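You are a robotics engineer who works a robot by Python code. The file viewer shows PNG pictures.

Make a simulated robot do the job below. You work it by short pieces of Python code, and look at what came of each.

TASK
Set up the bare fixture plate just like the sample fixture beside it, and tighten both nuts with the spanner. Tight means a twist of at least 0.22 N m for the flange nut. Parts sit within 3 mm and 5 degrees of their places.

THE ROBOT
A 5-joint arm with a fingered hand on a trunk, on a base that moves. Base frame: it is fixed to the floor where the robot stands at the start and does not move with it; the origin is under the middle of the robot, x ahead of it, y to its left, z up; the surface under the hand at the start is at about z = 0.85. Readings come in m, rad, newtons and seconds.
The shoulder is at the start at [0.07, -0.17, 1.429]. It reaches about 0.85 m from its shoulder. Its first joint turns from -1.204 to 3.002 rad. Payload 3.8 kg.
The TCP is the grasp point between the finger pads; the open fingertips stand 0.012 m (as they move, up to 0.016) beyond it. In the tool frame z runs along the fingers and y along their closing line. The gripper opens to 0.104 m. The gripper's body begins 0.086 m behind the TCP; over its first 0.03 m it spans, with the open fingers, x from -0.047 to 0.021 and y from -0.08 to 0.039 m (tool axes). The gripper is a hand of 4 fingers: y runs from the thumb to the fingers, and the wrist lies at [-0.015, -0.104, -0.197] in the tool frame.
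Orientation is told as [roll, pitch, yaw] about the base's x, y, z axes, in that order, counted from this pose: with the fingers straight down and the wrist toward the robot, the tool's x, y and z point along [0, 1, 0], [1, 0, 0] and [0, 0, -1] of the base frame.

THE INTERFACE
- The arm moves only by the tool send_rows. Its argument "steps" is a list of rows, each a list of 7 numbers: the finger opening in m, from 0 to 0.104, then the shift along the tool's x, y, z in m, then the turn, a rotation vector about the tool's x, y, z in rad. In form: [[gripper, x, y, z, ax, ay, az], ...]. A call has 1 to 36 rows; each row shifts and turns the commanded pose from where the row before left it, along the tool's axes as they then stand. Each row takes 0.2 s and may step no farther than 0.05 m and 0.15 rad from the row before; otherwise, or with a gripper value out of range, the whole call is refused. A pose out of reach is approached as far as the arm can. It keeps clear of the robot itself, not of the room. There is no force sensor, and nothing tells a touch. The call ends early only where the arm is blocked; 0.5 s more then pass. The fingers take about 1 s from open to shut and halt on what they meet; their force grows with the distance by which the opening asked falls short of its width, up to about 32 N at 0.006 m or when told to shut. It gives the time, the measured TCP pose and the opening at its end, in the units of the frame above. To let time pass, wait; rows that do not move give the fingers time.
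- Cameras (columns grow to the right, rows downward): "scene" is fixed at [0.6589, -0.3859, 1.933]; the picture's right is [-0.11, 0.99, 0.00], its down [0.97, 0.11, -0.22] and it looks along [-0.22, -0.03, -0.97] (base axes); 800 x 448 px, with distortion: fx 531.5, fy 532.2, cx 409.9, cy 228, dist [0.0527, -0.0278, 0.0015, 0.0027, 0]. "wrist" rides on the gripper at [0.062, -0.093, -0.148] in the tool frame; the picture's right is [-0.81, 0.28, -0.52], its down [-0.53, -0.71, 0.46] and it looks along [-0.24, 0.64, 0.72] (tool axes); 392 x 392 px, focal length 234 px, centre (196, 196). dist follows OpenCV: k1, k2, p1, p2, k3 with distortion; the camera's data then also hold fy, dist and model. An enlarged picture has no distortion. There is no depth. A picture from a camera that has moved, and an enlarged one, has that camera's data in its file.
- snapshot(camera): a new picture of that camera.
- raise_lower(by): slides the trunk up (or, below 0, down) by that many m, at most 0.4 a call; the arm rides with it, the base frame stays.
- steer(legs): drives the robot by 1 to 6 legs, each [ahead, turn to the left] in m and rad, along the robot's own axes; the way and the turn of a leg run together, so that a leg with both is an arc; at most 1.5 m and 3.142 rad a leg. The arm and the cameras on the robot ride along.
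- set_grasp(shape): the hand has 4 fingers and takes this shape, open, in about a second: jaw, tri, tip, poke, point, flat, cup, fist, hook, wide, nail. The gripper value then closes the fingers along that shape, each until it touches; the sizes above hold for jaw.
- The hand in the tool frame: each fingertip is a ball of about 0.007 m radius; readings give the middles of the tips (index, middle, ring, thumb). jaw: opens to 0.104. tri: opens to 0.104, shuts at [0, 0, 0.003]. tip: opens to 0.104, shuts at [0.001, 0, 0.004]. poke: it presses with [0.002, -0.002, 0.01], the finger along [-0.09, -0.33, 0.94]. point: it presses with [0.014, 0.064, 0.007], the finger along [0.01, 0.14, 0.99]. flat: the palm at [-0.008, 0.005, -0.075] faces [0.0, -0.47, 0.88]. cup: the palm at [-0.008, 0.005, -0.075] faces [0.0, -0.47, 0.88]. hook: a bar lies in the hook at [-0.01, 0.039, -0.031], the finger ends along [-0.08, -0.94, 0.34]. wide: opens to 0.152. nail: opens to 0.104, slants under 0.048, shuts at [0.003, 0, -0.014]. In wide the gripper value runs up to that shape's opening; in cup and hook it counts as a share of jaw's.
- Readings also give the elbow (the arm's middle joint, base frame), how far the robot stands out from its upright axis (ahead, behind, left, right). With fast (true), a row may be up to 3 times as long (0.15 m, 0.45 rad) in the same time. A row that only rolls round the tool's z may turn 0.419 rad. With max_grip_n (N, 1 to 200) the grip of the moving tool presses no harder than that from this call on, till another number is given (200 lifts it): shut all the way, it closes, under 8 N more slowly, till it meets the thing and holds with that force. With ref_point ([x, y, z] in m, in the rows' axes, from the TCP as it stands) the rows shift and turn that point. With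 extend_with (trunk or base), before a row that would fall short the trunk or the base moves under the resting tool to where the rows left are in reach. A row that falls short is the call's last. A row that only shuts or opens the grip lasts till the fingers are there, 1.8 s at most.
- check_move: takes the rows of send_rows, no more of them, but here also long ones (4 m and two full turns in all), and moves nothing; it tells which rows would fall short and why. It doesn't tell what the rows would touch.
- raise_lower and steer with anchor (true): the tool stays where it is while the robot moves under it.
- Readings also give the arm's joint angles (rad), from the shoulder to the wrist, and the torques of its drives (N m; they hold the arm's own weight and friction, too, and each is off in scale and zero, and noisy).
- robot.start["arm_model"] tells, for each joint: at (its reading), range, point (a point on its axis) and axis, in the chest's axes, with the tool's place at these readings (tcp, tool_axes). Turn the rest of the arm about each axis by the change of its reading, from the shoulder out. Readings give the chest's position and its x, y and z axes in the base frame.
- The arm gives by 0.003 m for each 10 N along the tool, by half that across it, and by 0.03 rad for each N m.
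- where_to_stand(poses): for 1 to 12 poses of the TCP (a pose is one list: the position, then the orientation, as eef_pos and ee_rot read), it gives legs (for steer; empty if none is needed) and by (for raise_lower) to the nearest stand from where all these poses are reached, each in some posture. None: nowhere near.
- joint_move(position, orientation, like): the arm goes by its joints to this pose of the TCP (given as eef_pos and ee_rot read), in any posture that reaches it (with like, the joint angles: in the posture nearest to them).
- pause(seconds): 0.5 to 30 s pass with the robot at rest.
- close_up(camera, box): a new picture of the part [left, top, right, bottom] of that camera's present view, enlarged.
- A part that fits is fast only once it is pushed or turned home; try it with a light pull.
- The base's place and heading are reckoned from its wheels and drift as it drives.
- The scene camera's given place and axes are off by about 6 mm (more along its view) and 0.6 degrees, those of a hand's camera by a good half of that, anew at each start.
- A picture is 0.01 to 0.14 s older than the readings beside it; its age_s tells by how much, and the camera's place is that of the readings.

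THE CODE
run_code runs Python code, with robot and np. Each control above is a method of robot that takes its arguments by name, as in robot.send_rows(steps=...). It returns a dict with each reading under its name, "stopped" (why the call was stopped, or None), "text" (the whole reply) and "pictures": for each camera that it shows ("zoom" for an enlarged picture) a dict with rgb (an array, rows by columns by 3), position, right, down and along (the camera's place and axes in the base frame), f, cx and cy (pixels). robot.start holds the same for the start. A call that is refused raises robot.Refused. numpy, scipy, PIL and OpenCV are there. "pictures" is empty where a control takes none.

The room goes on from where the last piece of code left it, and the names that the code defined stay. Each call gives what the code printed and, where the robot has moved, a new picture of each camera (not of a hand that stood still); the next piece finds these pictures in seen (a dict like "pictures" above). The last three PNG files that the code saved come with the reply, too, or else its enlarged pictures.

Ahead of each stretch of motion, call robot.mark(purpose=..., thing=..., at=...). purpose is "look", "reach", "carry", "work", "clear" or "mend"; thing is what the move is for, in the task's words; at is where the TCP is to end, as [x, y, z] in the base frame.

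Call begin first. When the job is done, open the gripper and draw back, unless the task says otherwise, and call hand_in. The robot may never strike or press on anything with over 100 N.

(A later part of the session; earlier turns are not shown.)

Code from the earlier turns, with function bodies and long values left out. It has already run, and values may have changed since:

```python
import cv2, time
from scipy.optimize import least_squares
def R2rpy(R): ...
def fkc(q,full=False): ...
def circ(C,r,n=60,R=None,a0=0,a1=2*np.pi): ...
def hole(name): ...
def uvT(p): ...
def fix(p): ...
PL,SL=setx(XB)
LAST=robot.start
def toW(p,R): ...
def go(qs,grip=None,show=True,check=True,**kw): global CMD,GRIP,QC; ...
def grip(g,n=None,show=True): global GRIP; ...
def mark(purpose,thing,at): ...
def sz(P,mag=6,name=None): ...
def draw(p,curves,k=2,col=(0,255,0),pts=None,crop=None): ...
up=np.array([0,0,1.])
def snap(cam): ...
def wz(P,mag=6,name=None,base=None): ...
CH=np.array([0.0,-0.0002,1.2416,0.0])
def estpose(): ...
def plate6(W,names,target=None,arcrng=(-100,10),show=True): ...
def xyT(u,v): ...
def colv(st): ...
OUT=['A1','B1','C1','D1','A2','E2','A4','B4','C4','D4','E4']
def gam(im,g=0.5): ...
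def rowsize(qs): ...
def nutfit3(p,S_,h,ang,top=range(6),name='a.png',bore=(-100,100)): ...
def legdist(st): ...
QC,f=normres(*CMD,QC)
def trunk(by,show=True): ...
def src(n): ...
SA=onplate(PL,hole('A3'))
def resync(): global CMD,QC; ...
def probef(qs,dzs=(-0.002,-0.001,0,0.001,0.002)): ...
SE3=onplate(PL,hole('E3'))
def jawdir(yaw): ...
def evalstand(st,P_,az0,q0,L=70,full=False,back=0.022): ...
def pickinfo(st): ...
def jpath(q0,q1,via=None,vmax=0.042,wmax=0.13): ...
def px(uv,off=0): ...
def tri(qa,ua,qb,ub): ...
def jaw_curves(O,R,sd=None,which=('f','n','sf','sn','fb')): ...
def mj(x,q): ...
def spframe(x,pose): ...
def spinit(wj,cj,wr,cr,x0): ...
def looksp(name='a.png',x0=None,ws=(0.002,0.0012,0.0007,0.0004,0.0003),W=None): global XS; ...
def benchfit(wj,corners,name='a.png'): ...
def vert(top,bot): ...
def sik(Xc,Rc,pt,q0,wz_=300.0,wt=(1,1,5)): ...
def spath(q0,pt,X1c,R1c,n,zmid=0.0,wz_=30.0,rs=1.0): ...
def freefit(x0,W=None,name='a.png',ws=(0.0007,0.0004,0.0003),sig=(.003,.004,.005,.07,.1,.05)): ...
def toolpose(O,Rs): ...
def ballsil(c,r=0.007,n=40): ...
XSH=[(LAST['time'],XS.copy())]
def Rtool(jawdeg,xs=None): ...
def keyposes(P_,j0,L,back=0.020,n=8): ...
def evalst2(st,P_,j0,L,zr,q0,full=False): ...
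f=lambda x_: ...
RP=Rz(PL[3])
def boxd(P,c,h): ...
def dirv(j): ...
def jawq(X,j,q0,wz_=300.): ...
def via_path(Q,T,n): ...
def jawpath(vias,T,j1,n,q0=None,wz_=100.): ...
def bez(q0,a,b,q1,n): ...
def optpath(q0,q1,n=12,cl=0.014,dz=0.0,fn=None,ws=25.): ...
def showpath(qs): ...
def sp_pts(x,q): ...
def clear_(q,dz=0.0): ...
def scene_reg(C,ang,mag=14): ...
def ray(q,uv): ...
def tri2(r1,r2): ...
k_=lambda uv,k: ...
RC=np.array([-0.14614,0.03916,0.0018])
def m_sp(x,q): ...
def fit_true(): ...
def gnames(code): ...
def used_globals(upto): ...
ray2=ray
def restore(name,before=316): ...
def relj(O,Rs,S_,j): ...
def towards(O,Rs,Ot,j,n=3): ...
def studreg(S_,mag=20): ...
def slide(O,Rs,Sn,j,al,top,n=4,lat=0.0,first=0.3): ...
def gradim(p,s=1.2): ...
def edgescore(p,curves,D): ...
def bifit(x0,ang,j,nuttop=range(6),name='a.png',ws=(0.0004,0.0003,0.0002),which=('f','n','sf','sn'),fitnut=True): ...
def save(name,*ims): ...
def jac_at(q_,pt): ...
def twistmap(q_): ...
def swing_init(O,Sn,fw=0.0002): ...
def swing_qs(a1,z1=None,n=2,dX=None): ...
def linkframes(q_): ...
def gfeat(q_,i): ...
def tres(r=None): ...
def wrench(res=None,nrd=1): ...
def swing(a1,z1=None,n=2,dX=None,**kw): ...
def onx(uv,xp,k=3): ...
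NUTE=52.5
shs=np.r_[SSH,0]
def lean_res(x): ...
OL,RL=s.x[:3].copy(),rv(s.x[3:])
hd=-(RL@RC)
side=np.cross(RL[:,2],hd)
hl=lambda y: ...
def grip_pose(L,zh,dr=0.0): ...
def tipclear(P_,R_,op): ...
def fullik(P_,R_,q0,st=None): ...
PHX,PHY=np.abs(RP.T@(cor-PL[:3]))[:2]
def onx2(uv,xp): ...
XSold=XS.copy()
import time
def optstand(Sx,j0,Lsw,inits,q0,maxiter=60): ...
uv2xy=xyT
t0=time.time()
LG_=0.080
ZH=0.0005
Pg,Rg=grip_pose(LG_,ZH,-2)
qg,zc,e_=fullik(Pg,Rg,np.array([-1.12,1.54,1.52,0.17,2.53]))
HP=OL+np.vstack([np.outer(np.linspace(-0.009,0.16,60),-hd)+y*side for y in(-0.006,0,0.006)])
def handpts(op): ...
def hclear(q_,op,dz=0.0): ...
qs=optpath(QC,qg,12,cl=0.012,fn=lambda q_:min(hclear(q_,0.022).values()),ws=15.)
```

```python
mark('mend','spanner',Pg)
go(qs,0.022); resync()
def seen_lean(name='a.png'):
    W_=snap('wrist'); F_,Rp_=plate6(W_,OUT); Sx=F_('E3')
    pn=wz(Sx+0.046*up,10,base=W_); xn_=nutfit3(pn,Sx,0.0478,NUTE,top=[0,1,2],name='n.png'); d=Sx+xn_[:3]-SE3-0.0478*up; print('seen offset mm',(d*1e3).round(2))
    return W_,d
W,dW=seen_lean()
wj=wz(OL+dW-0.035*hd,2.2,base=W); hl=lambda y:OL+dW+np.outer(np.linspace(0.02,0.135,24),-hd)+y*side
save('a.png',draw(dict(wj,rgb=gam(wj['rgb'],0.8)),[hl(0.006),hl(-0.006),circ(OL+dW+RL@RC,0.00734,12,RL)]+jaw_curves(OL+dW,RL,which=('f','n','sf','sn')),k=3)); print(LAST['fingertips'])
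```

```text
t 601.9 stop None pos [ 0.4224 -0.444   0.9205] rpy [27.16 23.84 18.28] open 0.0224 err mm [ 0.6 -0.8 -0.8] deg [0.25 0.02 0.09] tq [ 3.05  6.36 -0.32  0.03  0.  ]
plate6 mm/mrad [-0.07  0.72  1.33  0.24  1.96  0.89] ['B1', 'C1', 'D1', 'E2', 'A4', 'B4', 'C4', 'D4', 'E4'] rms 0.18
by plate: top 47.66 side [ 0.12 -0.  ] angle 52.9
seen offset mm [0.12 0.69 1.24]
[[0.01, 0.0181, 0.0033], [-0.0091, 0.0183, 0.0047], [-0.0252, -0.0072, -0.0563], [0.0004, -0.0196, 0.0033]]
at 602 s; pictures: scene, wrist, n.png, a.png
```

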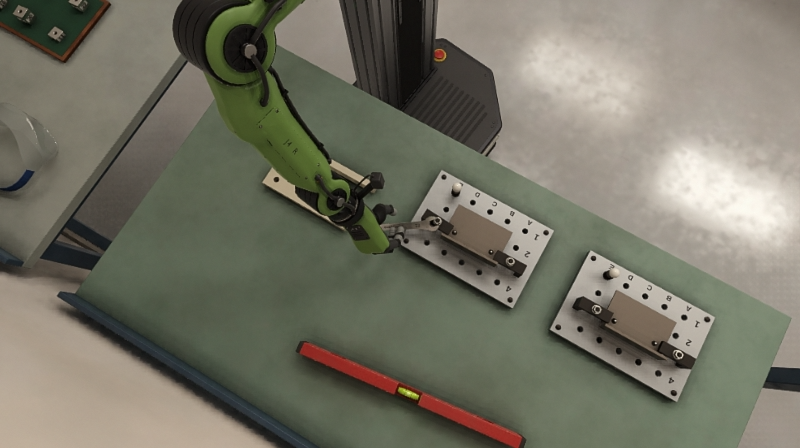

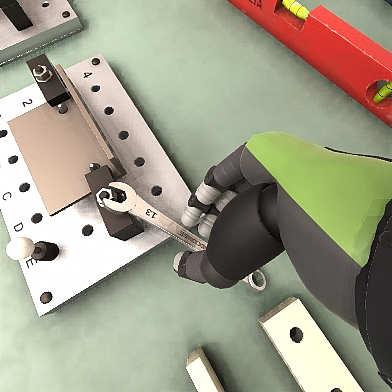

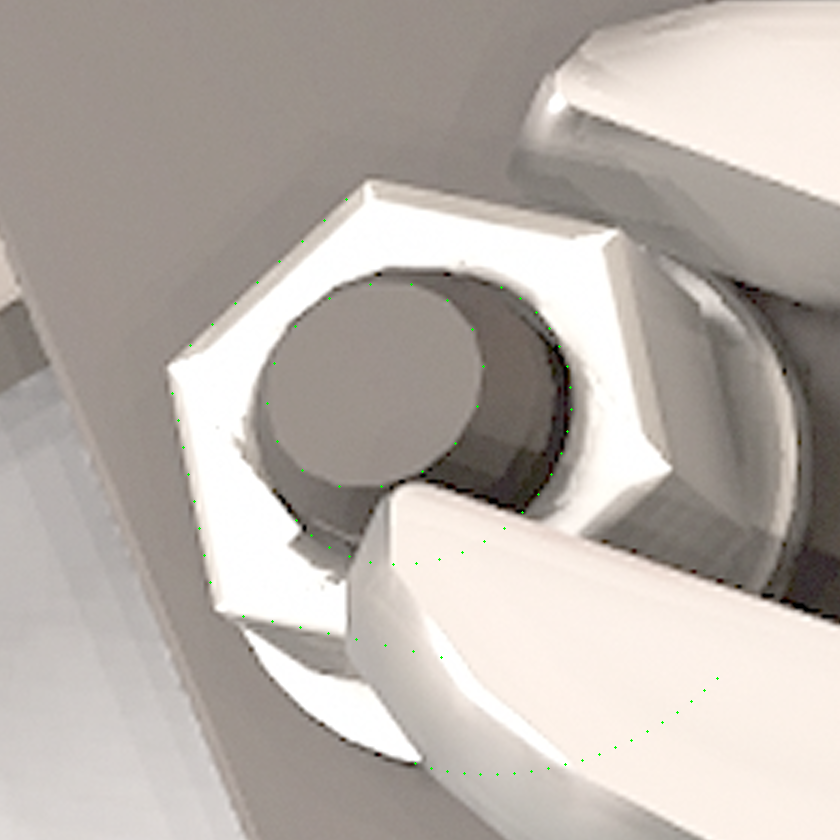

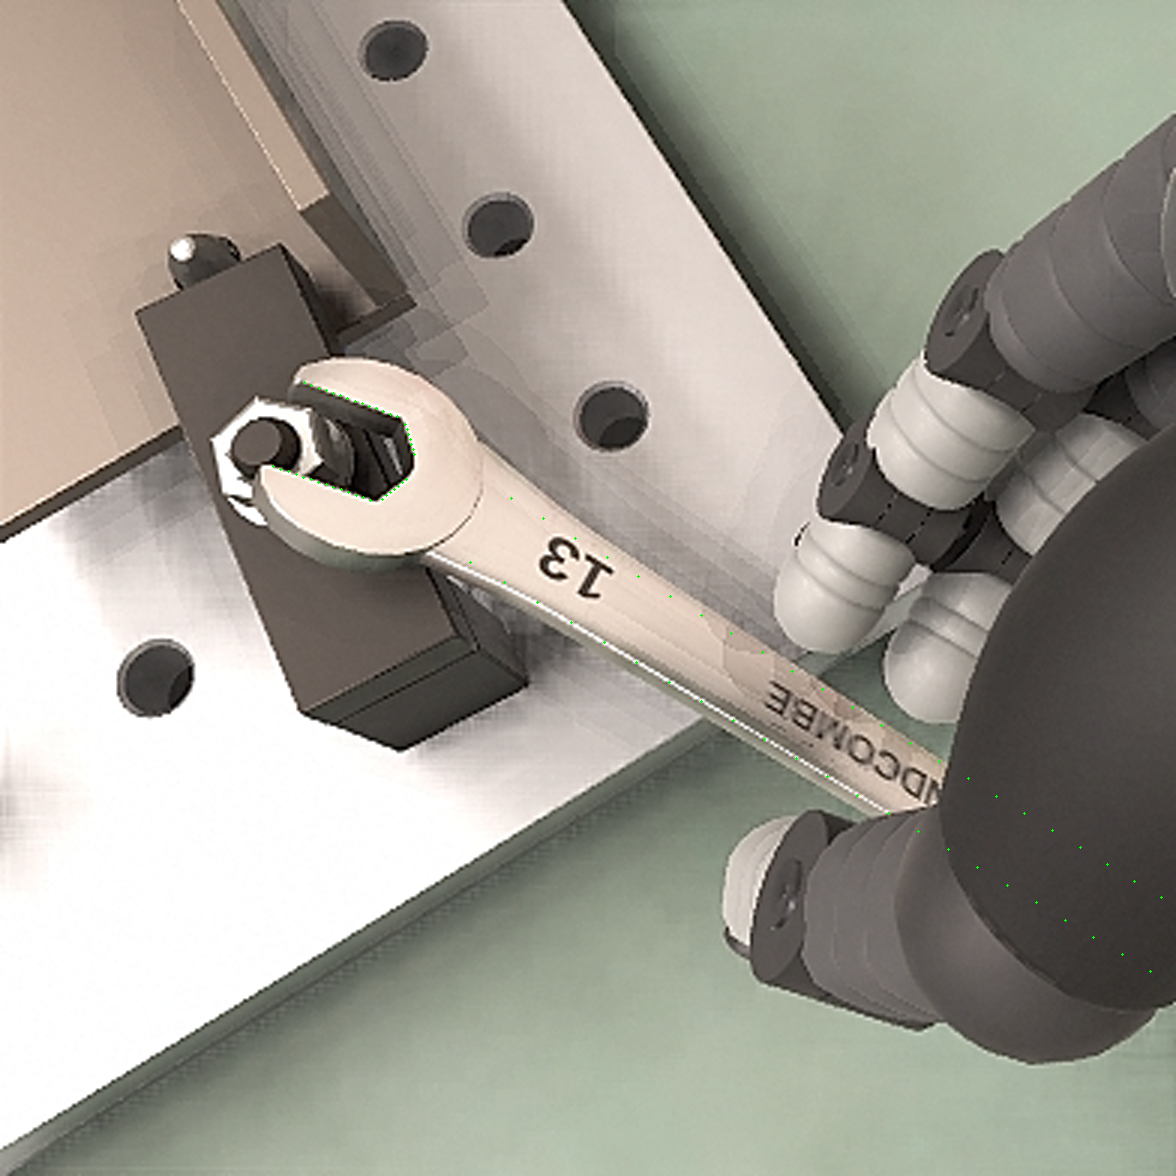

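```python
def handle_in_tool(O_,R_s,pose=None):
    P_,R_=pose or estpose(); h_=R_.T@(R_s@np.r_[-RC[:2],0]/np.linalg.norm(RC[:2])); m=R_.T@(O_-0.0025*R_s[:,2]-P_); n_=R_.T@R_s[:,2]
    pts=[(m+h_*(xx-m[0])/h_[0])*1e3 for xx in(0.0095,0,-0.0095)]
    print('handle (y,z) at index',pts[0][1:].round(1),'thumb',pts[1][1:].round(1),'middle',pts[2][1:].round(1),'jaw x %.1f'%(m[0]*1e3),'roll %.1f'%np.degrees(np.arctan2(n_[1],-n_[2]))); return pts[1]/1e3
P_,R_=estpose(); handle_in_tool(OL+dW,RL); handle_in_tool(OL+dW,RL,(P_-0.034*up,R_))
trunk(-0.017); resync()
W,dW=seen_lean(); P_,R_=estpose(); handle_in_tool(OL+dW,RL); handle_in_tool(OL+dW,RL,(P_-0.017*up,R_))
ps=sz(P_,9); save('s.png',cv2.resize(gam(ps['rgb'],0.7),None,fx=2,fy=2,interpolation=cv2.INTER_CUBIC))
```

```text
handle (y,z) at index [14.1 29.4] thumb [13.8 28.9] middle [13.5 28.5] jaw x 66.9 roll 4.1
handle (y,z) at index [-0.1  1.1] thumb [-0.4  0.6] middle [-0.8  0.2] jaw x 81.1 roll 4.1
t 602.9 stop None pos [ 0.4224 -0.4433  0.9043] rpy [26.93 23.72 18.28] open 0.0224 err mm [0.6 0.3 0. ] deg [ 0.07 -0.15  0.17] tq [ 2.46  6.28 -0.39  0.02 -0.01]
plate6 mm/mrad [-0.28  1.12  0.22 -0.34  0.17  2.66] ['C1', 'D1', 'E2', 'A4', 'B4', 'C4', 'D4', 'E4'] rms 0.11
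by plate: top 47.78 side [-0.01  0.  ] angle 52.7
seen offset mm [-0.09  1.04  0.23]
handle (y,z) at index [ 6.8 16. ] thumb [ 6.5 15.6] middle [ 6.1 15.2] jaw x 74.0 roll 4.2
handle (y,z) at index [-0.3  1.9] thumb [-0.6  1.5] middle [-1.   1.1] jaw x 81.0 roll 4.2
at 603 s; pictures: scene, wrist, n.png, s.png
```

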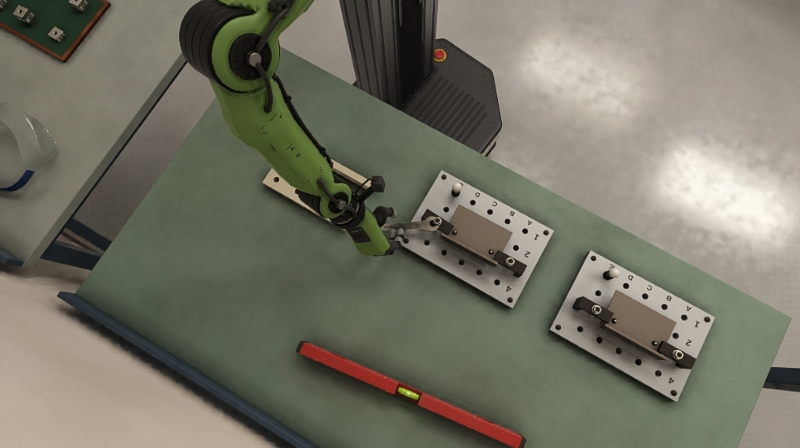

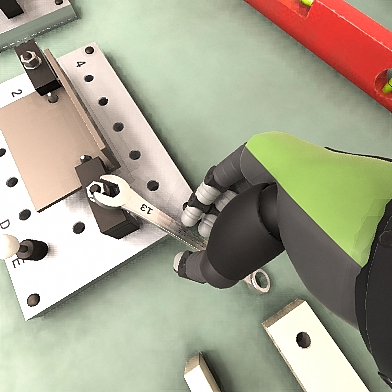

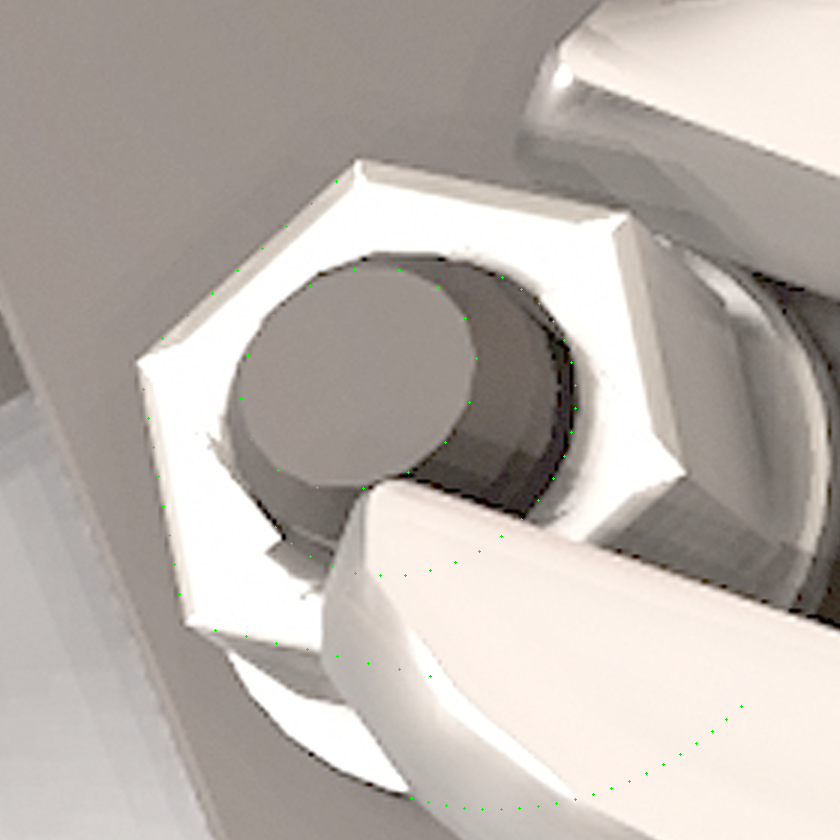

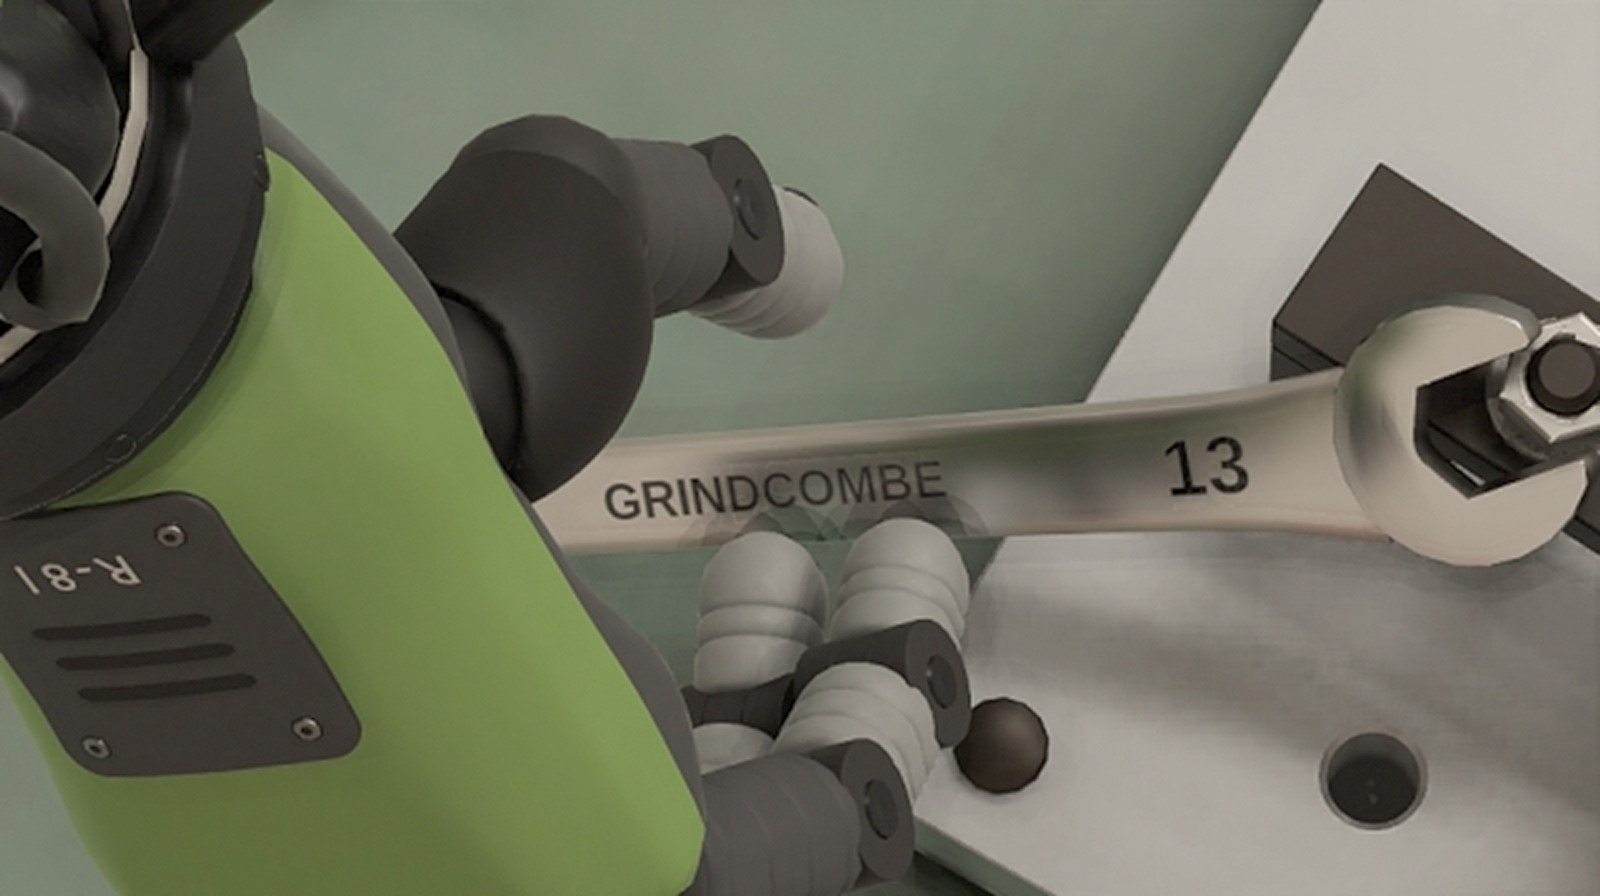

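```python
Pw,Rw=wj['pose']; P_,R_=estpose(); Ptrue=P_-dW
for nm,a_,b_ in (('index DIP',(845,468),(938,682)),('index PIP',(962,305),(878,808)),('thumb IP',(788,893),(748,208))):
    o1,d1=ray2(fix(wj),k_(a_,3)); o2,d2=ray2(fix(ps),k_(b_,2)); X,e=tri2((Rw.T@(o1-Pw),Rw.T@d1),(R_.T@(o2-shs-Ptrue),R_.T@d2)); print(nm,(X*1e3).round(1),round(e*1e3,1))
ft=np.array(LAST['fingertips']); qq=fix(ps); an_=np.linspace(0,6.28,30)
cs=[Ptrue+shs+R_@c+0.007*(np.outer(np.cos(an_),qq['right'])+np.outer(np.sin(an_),qq['down'])) for c in ft[[0,1,3]]]
save('s.png',draw(dict(ps,rgb=gam(ps['rgb'],0.7)),cs,k=3,crop=(250,30,600,448))); print(ft)
```

```text
index DIP [17.  25.3 -9.3] 0.5
index PIP [ 19.7  32.3 -35.5] 0.3
thumb IP [  9.2 -30.3 -17.2] 0.0
[[ 0.01    0.0181  0.0033]
 [-0.0091  0.0183  0.0047]
 [-0.0252 -0.0072 -0.0563]
 [ 0.0004 -0.0196  0.0033]]
at 603 s; pictures: s.png
```

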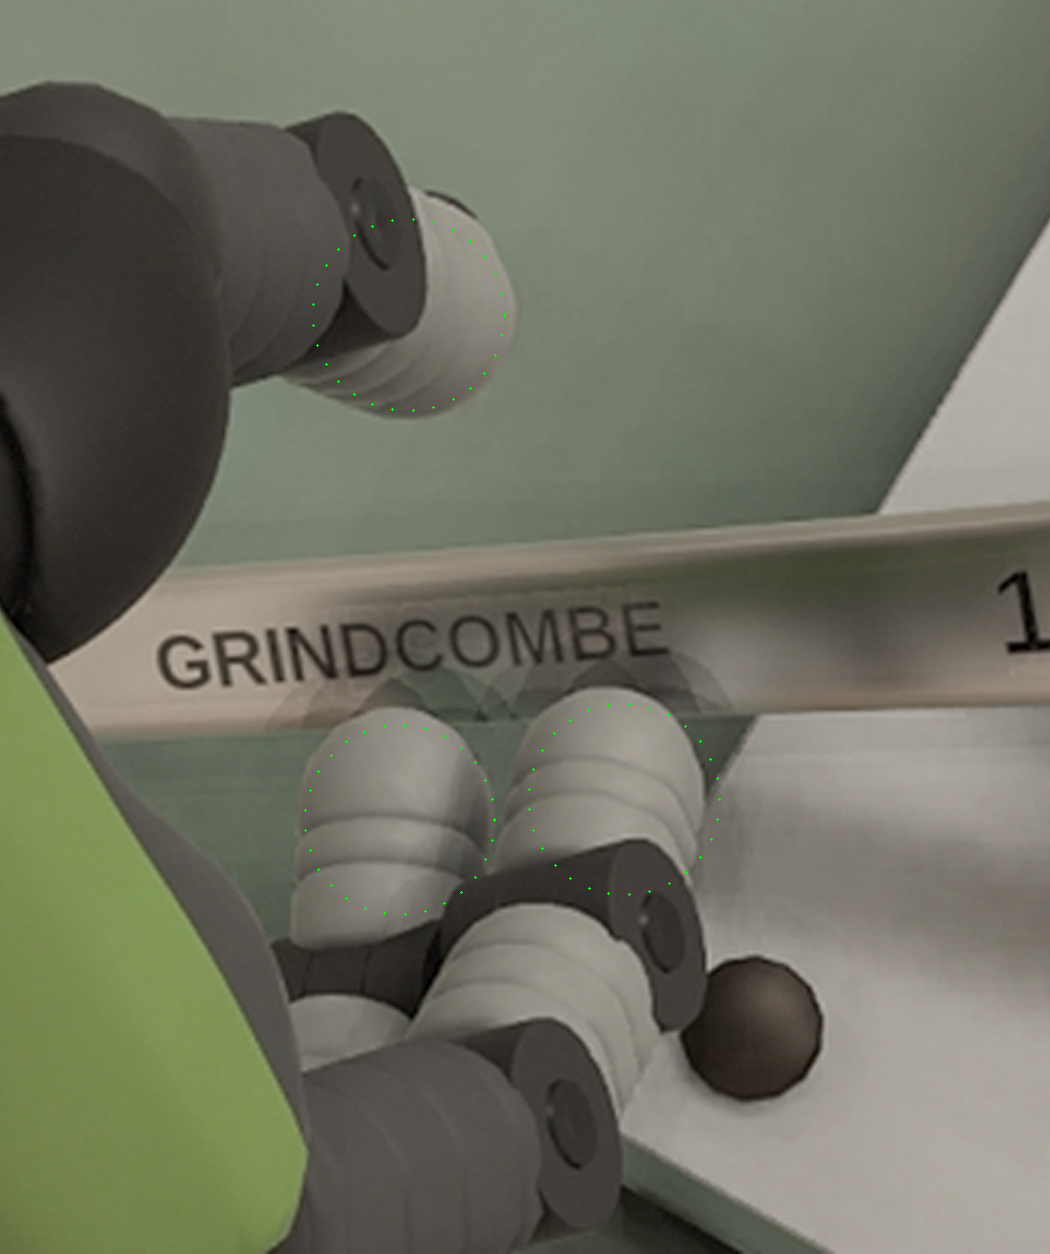

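```python
trunk(-0.0175); resync()
W,dW=seen_lean(); P_,R_=estpose(); handle_in_tool(OL+dW,RL); print(wrench()[0].round(2))
wj=wz(OL+dW-0.035*hd,2.2,base=W); hl=lambda y:OL+dW+np.outer(np.linspace(0.02,0.135,24),-hd)+y*side
save('n.png',draw(dict(wj,rgb=gam(wj['rgb'],0.8)),[hl(0.006),hl(-0.006),circ(OL+dW+RL@RC,0.00734,12,RL)]+jaw_curves(OL+dW,RL,which=('f','n','sf','sn')),k=3))
ps=sz(P_,9); save('s.png',cv2.resize(gam(ps['rgb'],0.7),None,fx=2,fy=2,interpolation=cv2.INTER_CUBIC))
```

```text
t 603.8 stop None pos [ 0.4225 -0.4434  0.8861] rpy [26.87 23.78 18.28] open 0.0224 err mm [0.2 0.1 0.2] deg [-0.01 -0.16  0.16] tq [ 2.97  6.44 -0.37  0.    0.  ]
plate6 mm/mrad [-0.19  1.76 -0.29 -1.95  1.08  3.16] ['D1', 'E2', 'A4', 'B4', 'C4', 'D4', 'E4'] rms 0.24
by plate: top 48.00 side [ 0.06 -0.  ] angle 53.2
seen offset mm [0.11 1.66 0.09]
handle (y,z) at index [-0.2  1.6] thumb [-0.6  1.2] middle [-0.9  0.8] jaw x 81.8 roll 4.2
[-0.61 -1.72  0.34 -0.    0.02  0.11]
at 604 s; pictures: scene, wrist, n.png, s.png
```

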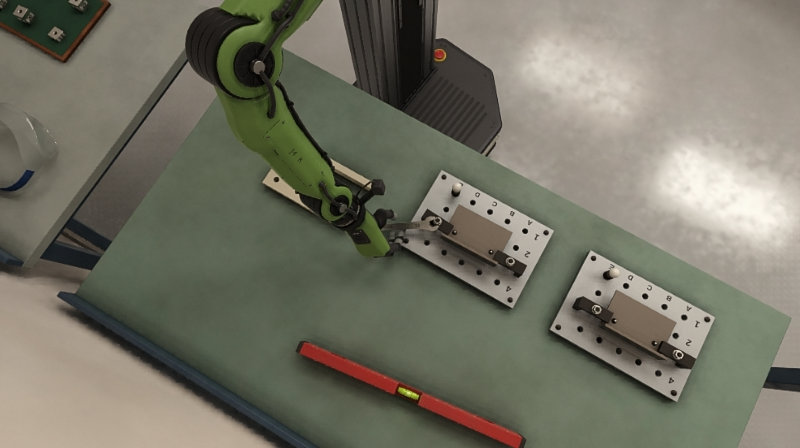

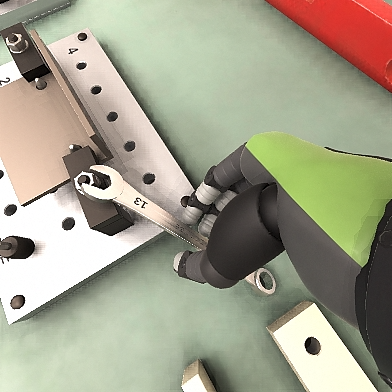

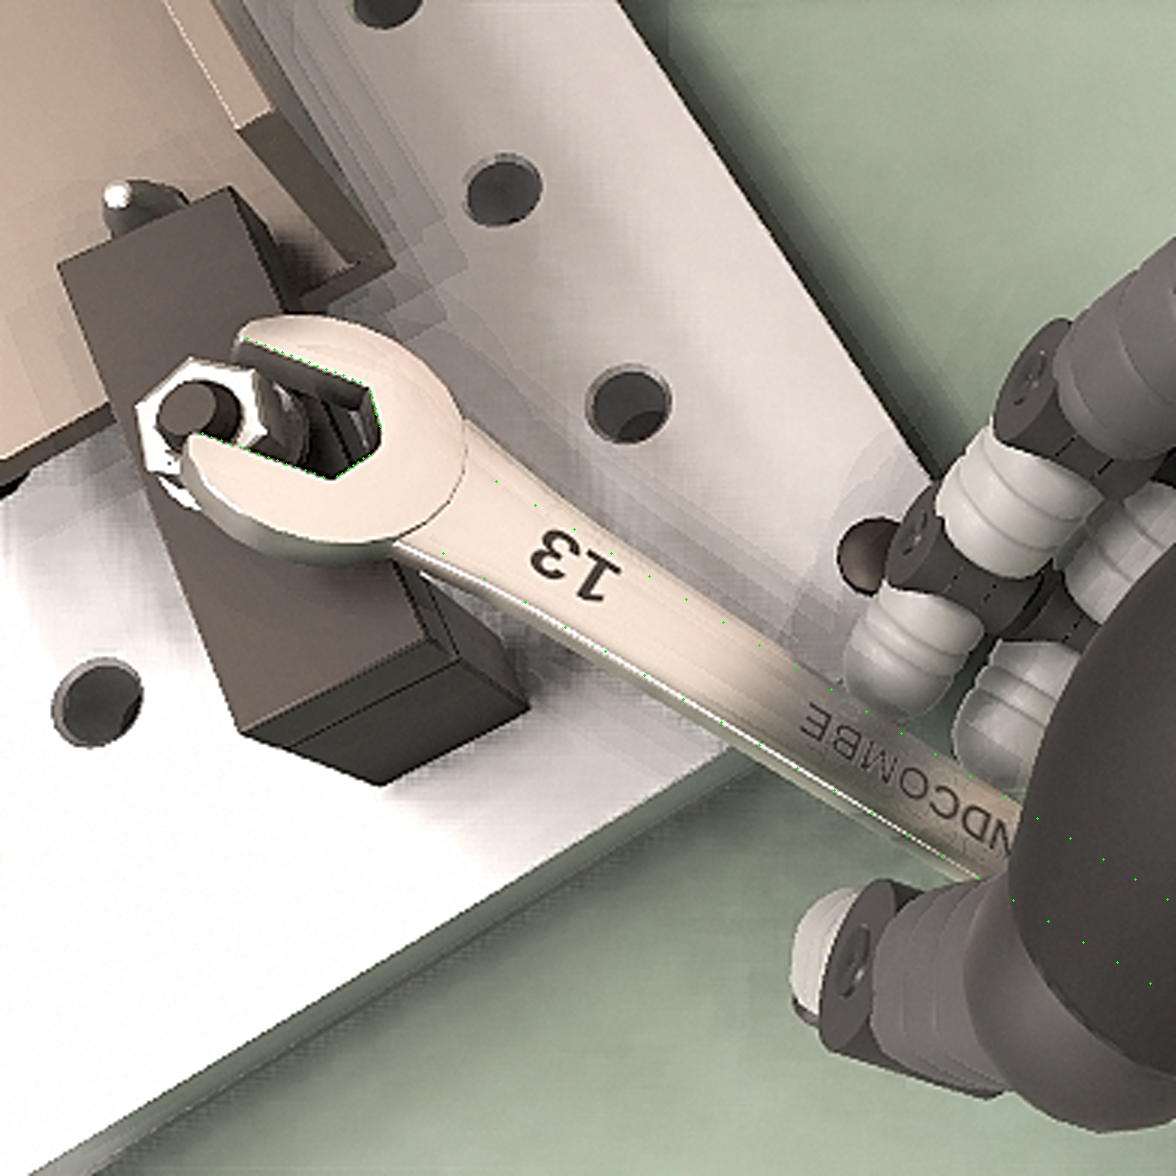

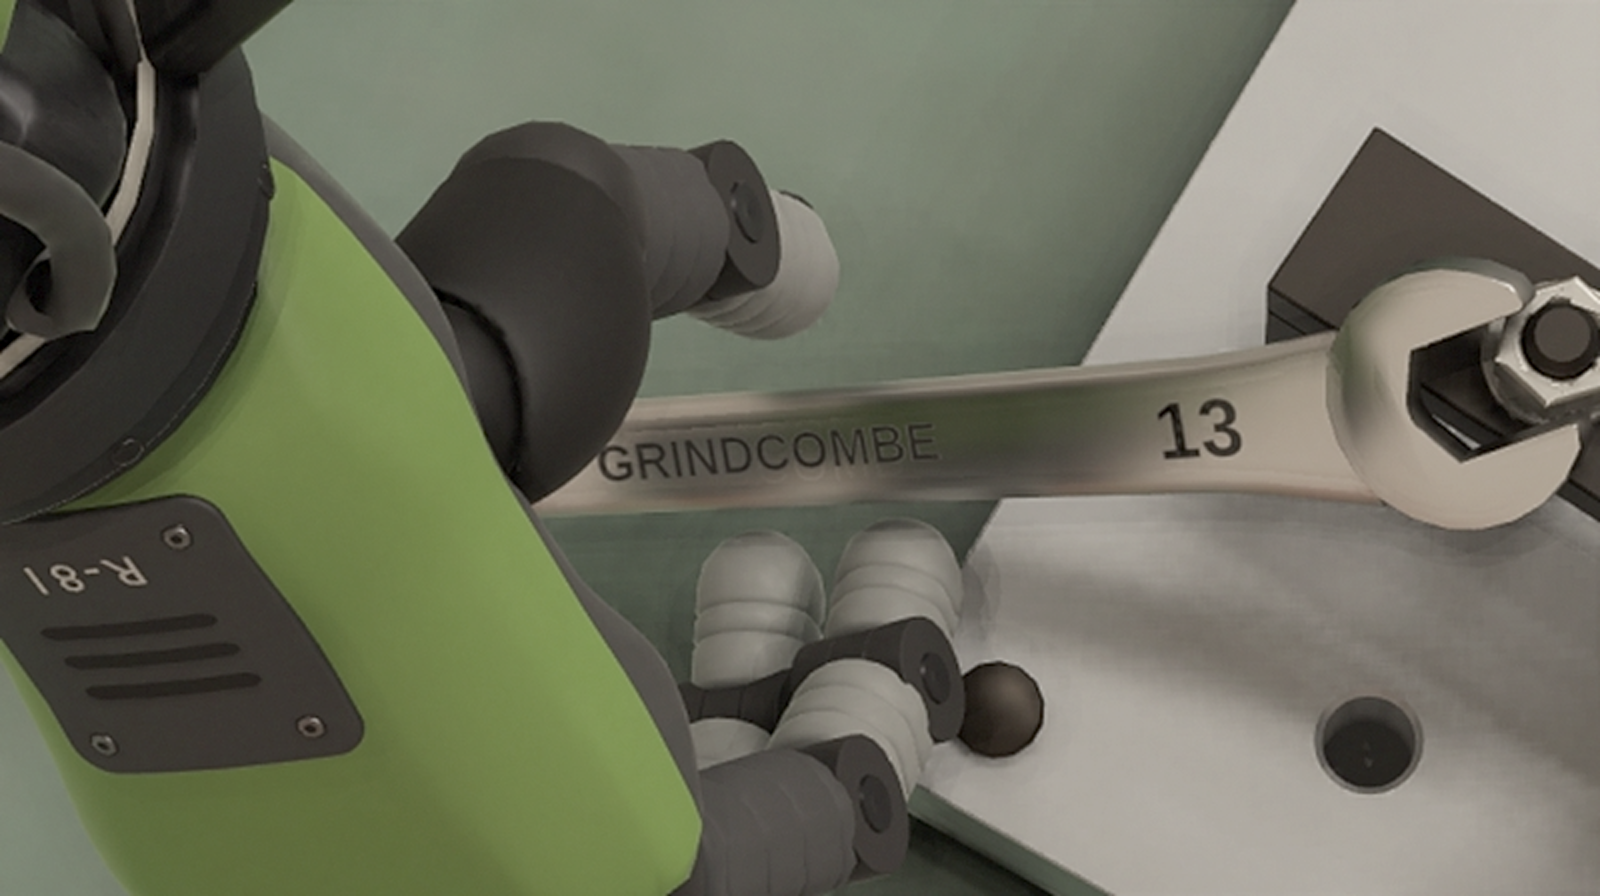

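```python
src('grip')
XS0=toolpose(OL+dW,RL); print('before',(XS0[:3]*1e3).round(1),np.degrees(XS0[3:]).round(1))
grip(0.0,7); resync(); print(LAST['fingertips'])
xb,O,Rs,Sn,an=bifit(XS0,NUTE,112,nuttop=[0,1,2],name='a.png'); handle_in_tool(O,Rs)
ps=sz(estpose()[0],9); save('s.png',cv2.resize(gam(ps['rgb'],0.7),None,fx=2,fy=2,interpolation=cv2.INTER_CUBIC))
```

```text
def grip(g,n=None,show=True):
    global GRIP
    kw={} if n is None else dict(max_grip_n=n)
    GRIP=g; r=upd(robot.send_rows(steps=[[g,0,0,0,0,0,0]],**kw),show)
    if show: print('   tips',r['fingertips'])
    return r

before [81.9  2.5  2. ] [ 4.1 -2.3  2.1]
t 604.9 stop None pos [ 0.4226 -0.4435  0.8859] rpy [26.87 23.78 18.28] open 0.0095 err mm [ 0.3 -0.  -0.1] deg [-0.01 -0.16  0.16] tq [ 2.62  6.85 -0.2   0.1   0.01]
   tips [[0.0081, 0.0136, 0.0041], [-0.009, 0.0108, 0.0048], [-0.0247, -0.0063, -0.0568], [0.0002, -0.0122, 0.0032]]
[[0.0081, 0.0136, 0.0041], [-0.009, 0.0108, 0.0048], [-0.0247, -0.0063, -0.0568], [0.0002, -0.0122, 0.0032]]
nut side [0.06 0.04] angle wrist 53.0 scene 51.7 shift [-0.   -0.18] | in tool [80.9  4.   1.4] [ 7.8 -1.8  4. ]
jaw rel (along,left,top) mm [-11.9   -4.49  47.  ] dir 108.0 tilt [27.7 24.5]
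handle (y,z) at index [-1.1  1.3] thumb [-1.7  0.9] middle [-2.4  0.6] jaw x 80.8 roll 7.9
at 605 s; pictures: scene, wrist, a.png, s.png
```

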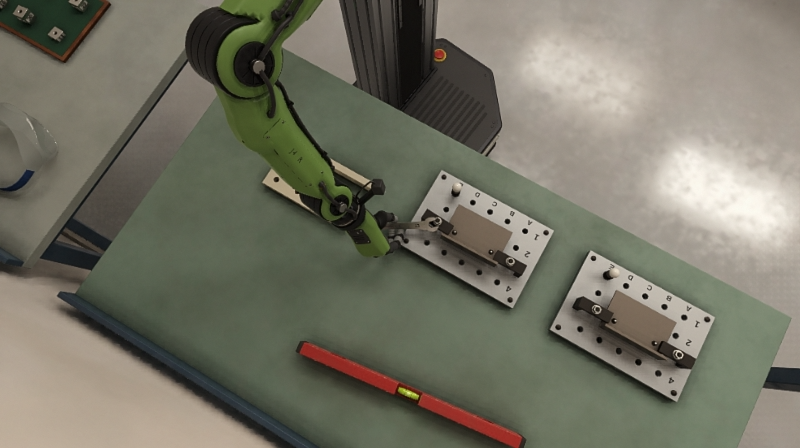

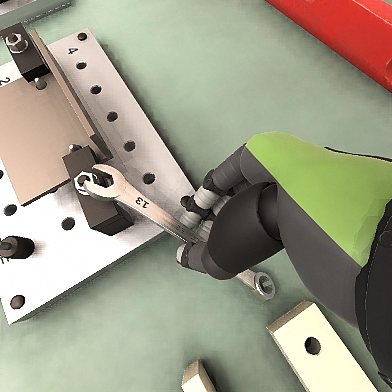

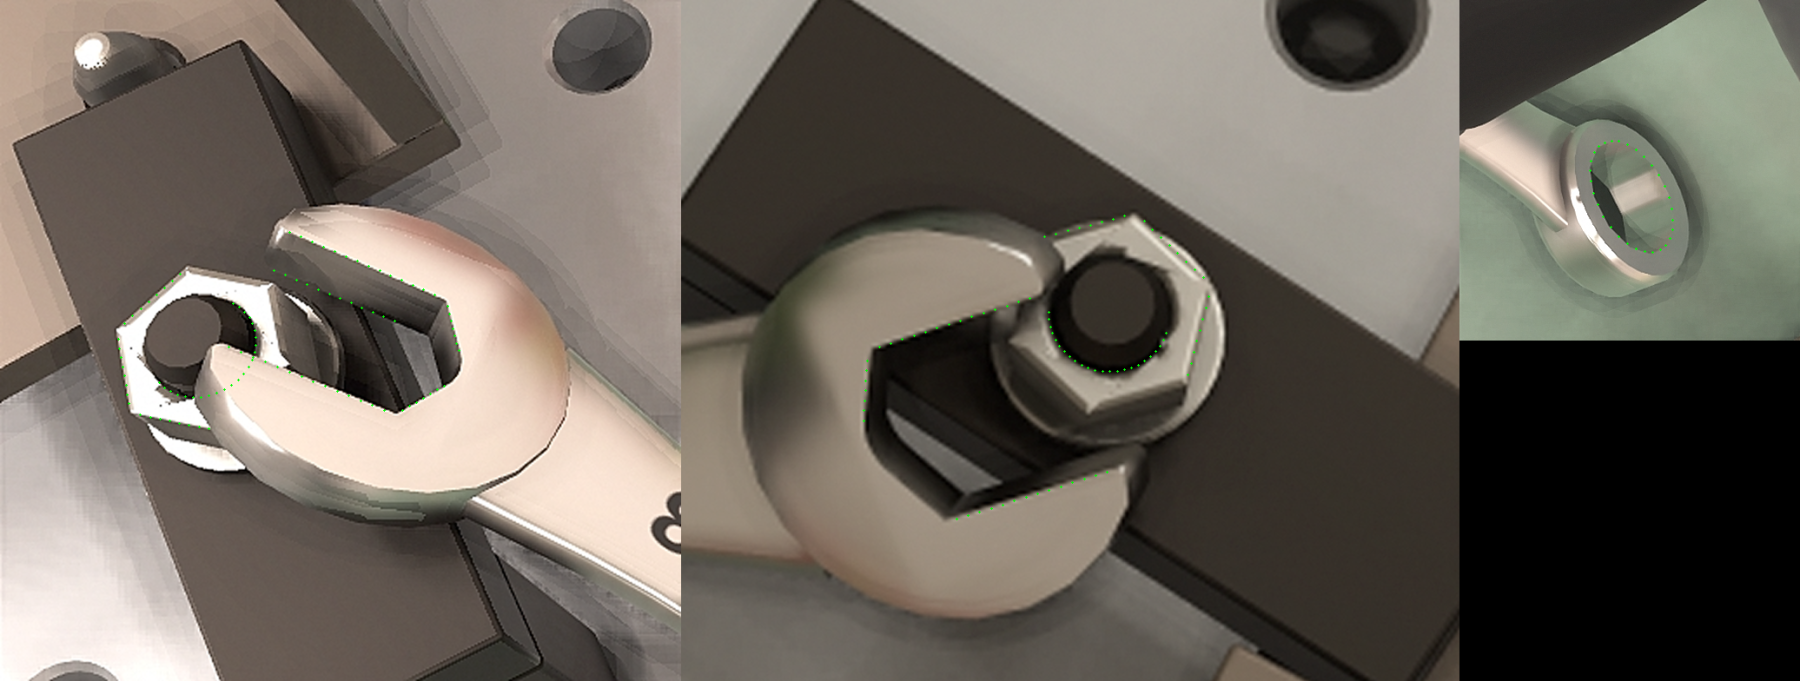

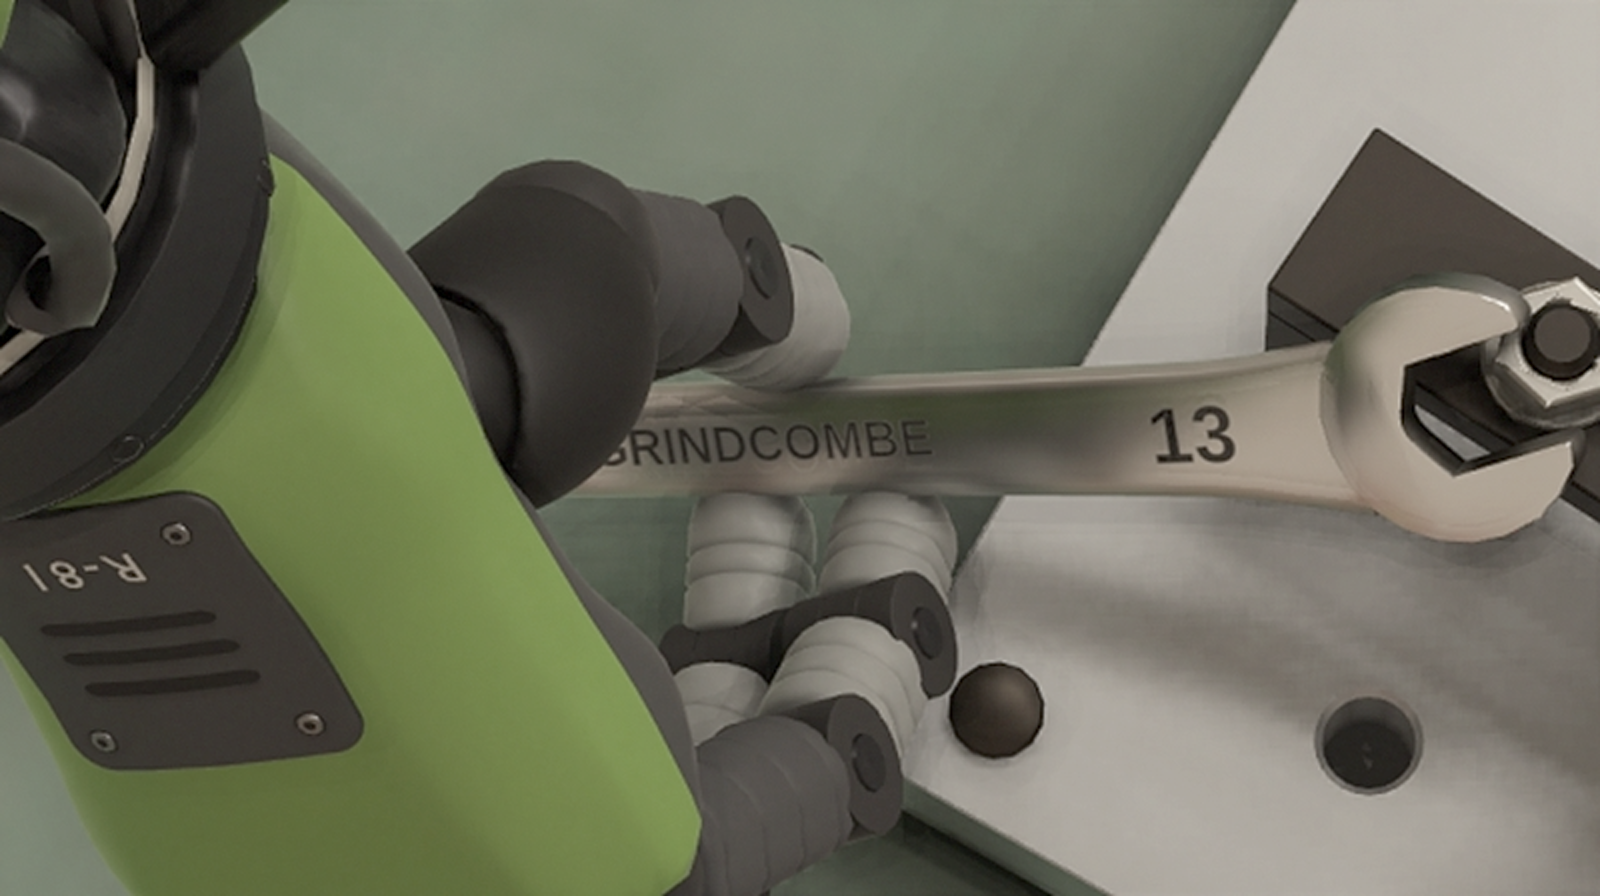

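```python
XS=xb.copy(); XSH.append((LAST['time'],XS.copy()))
trunk(0.02); resync(); print(LAST['fingertips'])
xb,O,Rs,Sn,an=bifit(XS,NUTE,112,nuttop=[0,1,2,3],name='a.png'); handle_in_tool(O,Rs)
XS=xb.copy(); XSH.append((LAST['time'],XS.copy())); st=CH[[0,1,3]].copy()
for j0 in (112.8,172.8,52.8):
    r_=sorted((round(evalst2(st,SE3,j0,12,zr,q0_),1),round(zr,3),i) for zr in np.arange(-0.56,-0.40,0.01) for i,q0_ in enumerate([np.array([-0.8,1.1,1.95,-1.0,1.8])])); print(j0,r_[:3])
```

```text
t 605.9 stop None pos [ 0.4227 -0.4418  0.9049] rpy [26.99 23.84 18.28] open 0.0089 err mm [ 0.5  1.5 -1.6] deg [ 0.07 -0.08  0.12] tq [ 3.35  7.41 -0.62  0.26  0.08]
[[0.0093, 0.0104, 0.0022], [-0.0089, 0.0067, 0.0024], [-0.0249, -0.0054, -0.0633], [0.001, -0.0058, 0.0012]]
nut side [ 0.08 -0.08] angle wrist 53.1 scene 51.7 shift [ 0.17 -0.04] | in tool [84.9  3.9  2. ] [ 7.7 -2.6  5. ]
jaw rel (along,left,top) mm [-7.55 -5.22 66.87] dir 107.3 tilt [26.7 25.1]
handle (y,z) at index [-2.7  0.6] thumb [-3.5  0.1] middle [-4.3 -0.4] jaw x 84.8 roll 7.8
112.8 [(np.float64(7.1), np.float64(-0.52), 0), (np.float64(7.2), np.float64(-0.51), 0), (np.float64(7.4), np.float64(-0.53), 0)]
172.8 [(np.float64(12.2), np.float64(-0.48), 0), (np.float64(14.1), np.float64(-0.49), 0), (np.float64(15.9), np.float64(-0.5), 0)]
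52.8 [(np.float64(10.8), np.float64(-0.5), 0), (np.float64(10.9), np.float64(-0.49), 0), (np.float64(11.0), np.float64(-0.51), 0)]
at 606 s; pictures: scene, wrist, a.png
```

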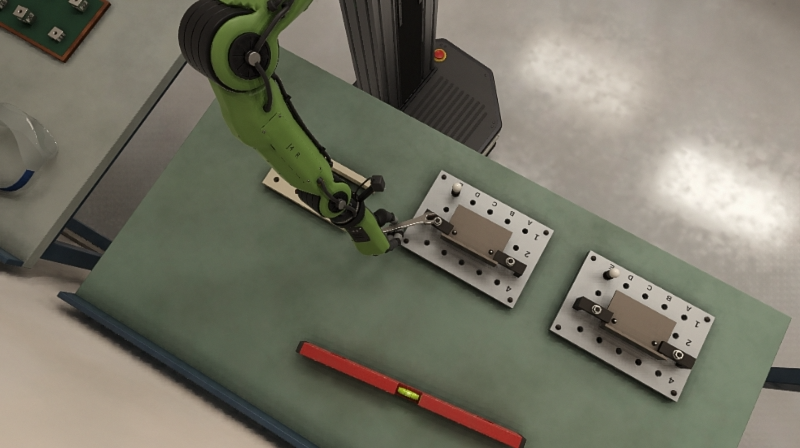

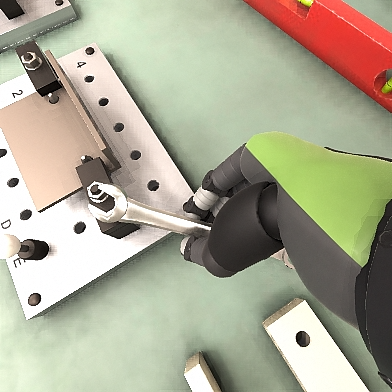

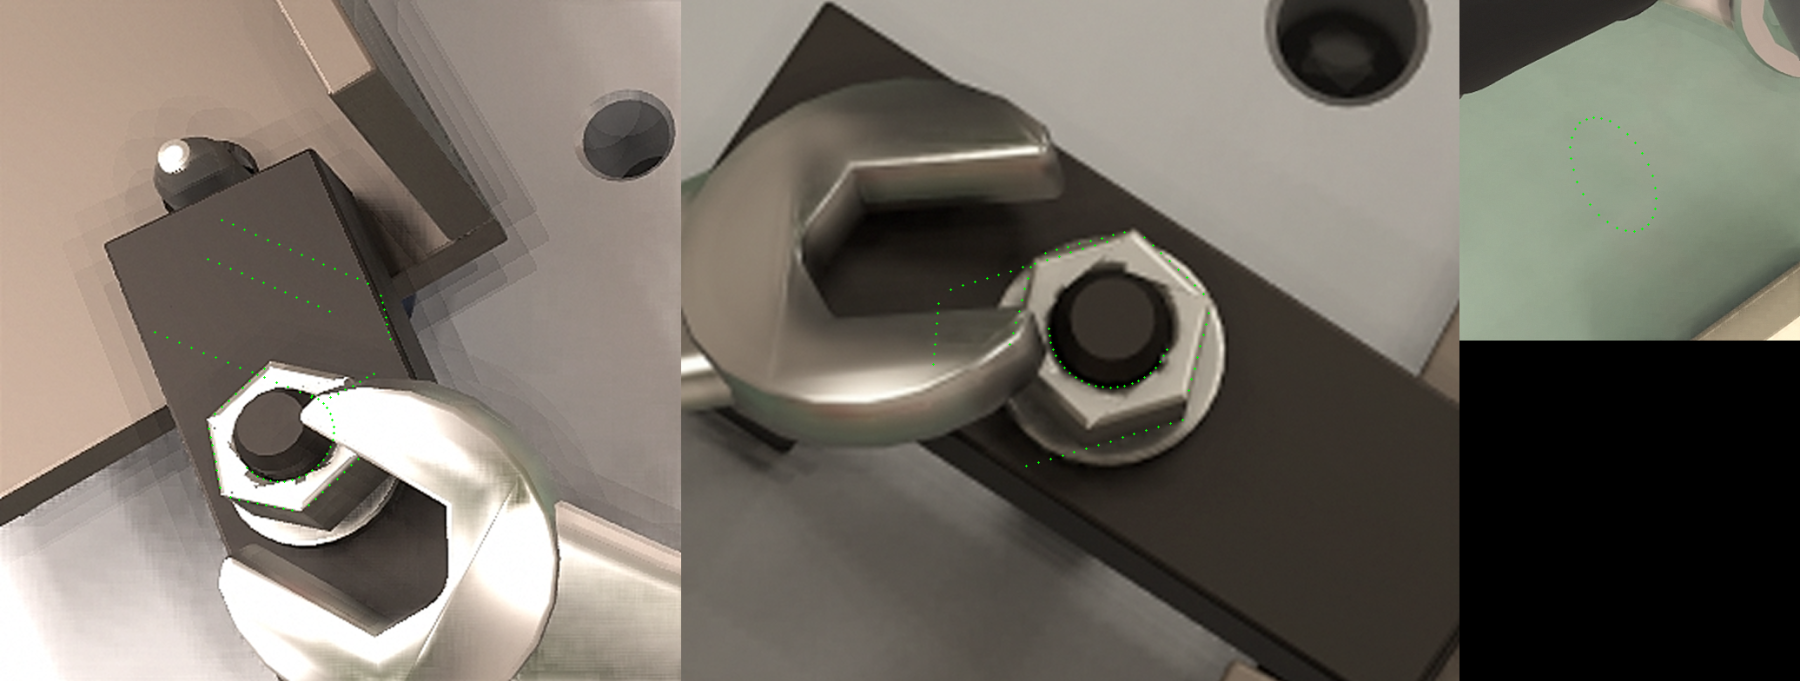

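```python
W=snap('wrist'); P_,R_=estpose()
wj=wz(P_+R_@np.array([0.025,0,0]),2.0,base=W); save('w.png',cv2.resize(gam(wj['rgb'],0.85),None,fx=3,fy=3,interpolation=cv2.INTER_CUBIC))
ps=sz(P_+np.array([0,0.015,0]),7); save('s.png',cv2.resize(gam(ps['rgb'],0.7),None,fx=2,fy=2,interpolation=cv2.INTER_CUBIC))
print(wrench()[0].round(2))
```

```text
[ 0.62 -2.65 -1.76  0.    0.02  0.12]
at 606 s; pictures: w.png, s.png
```

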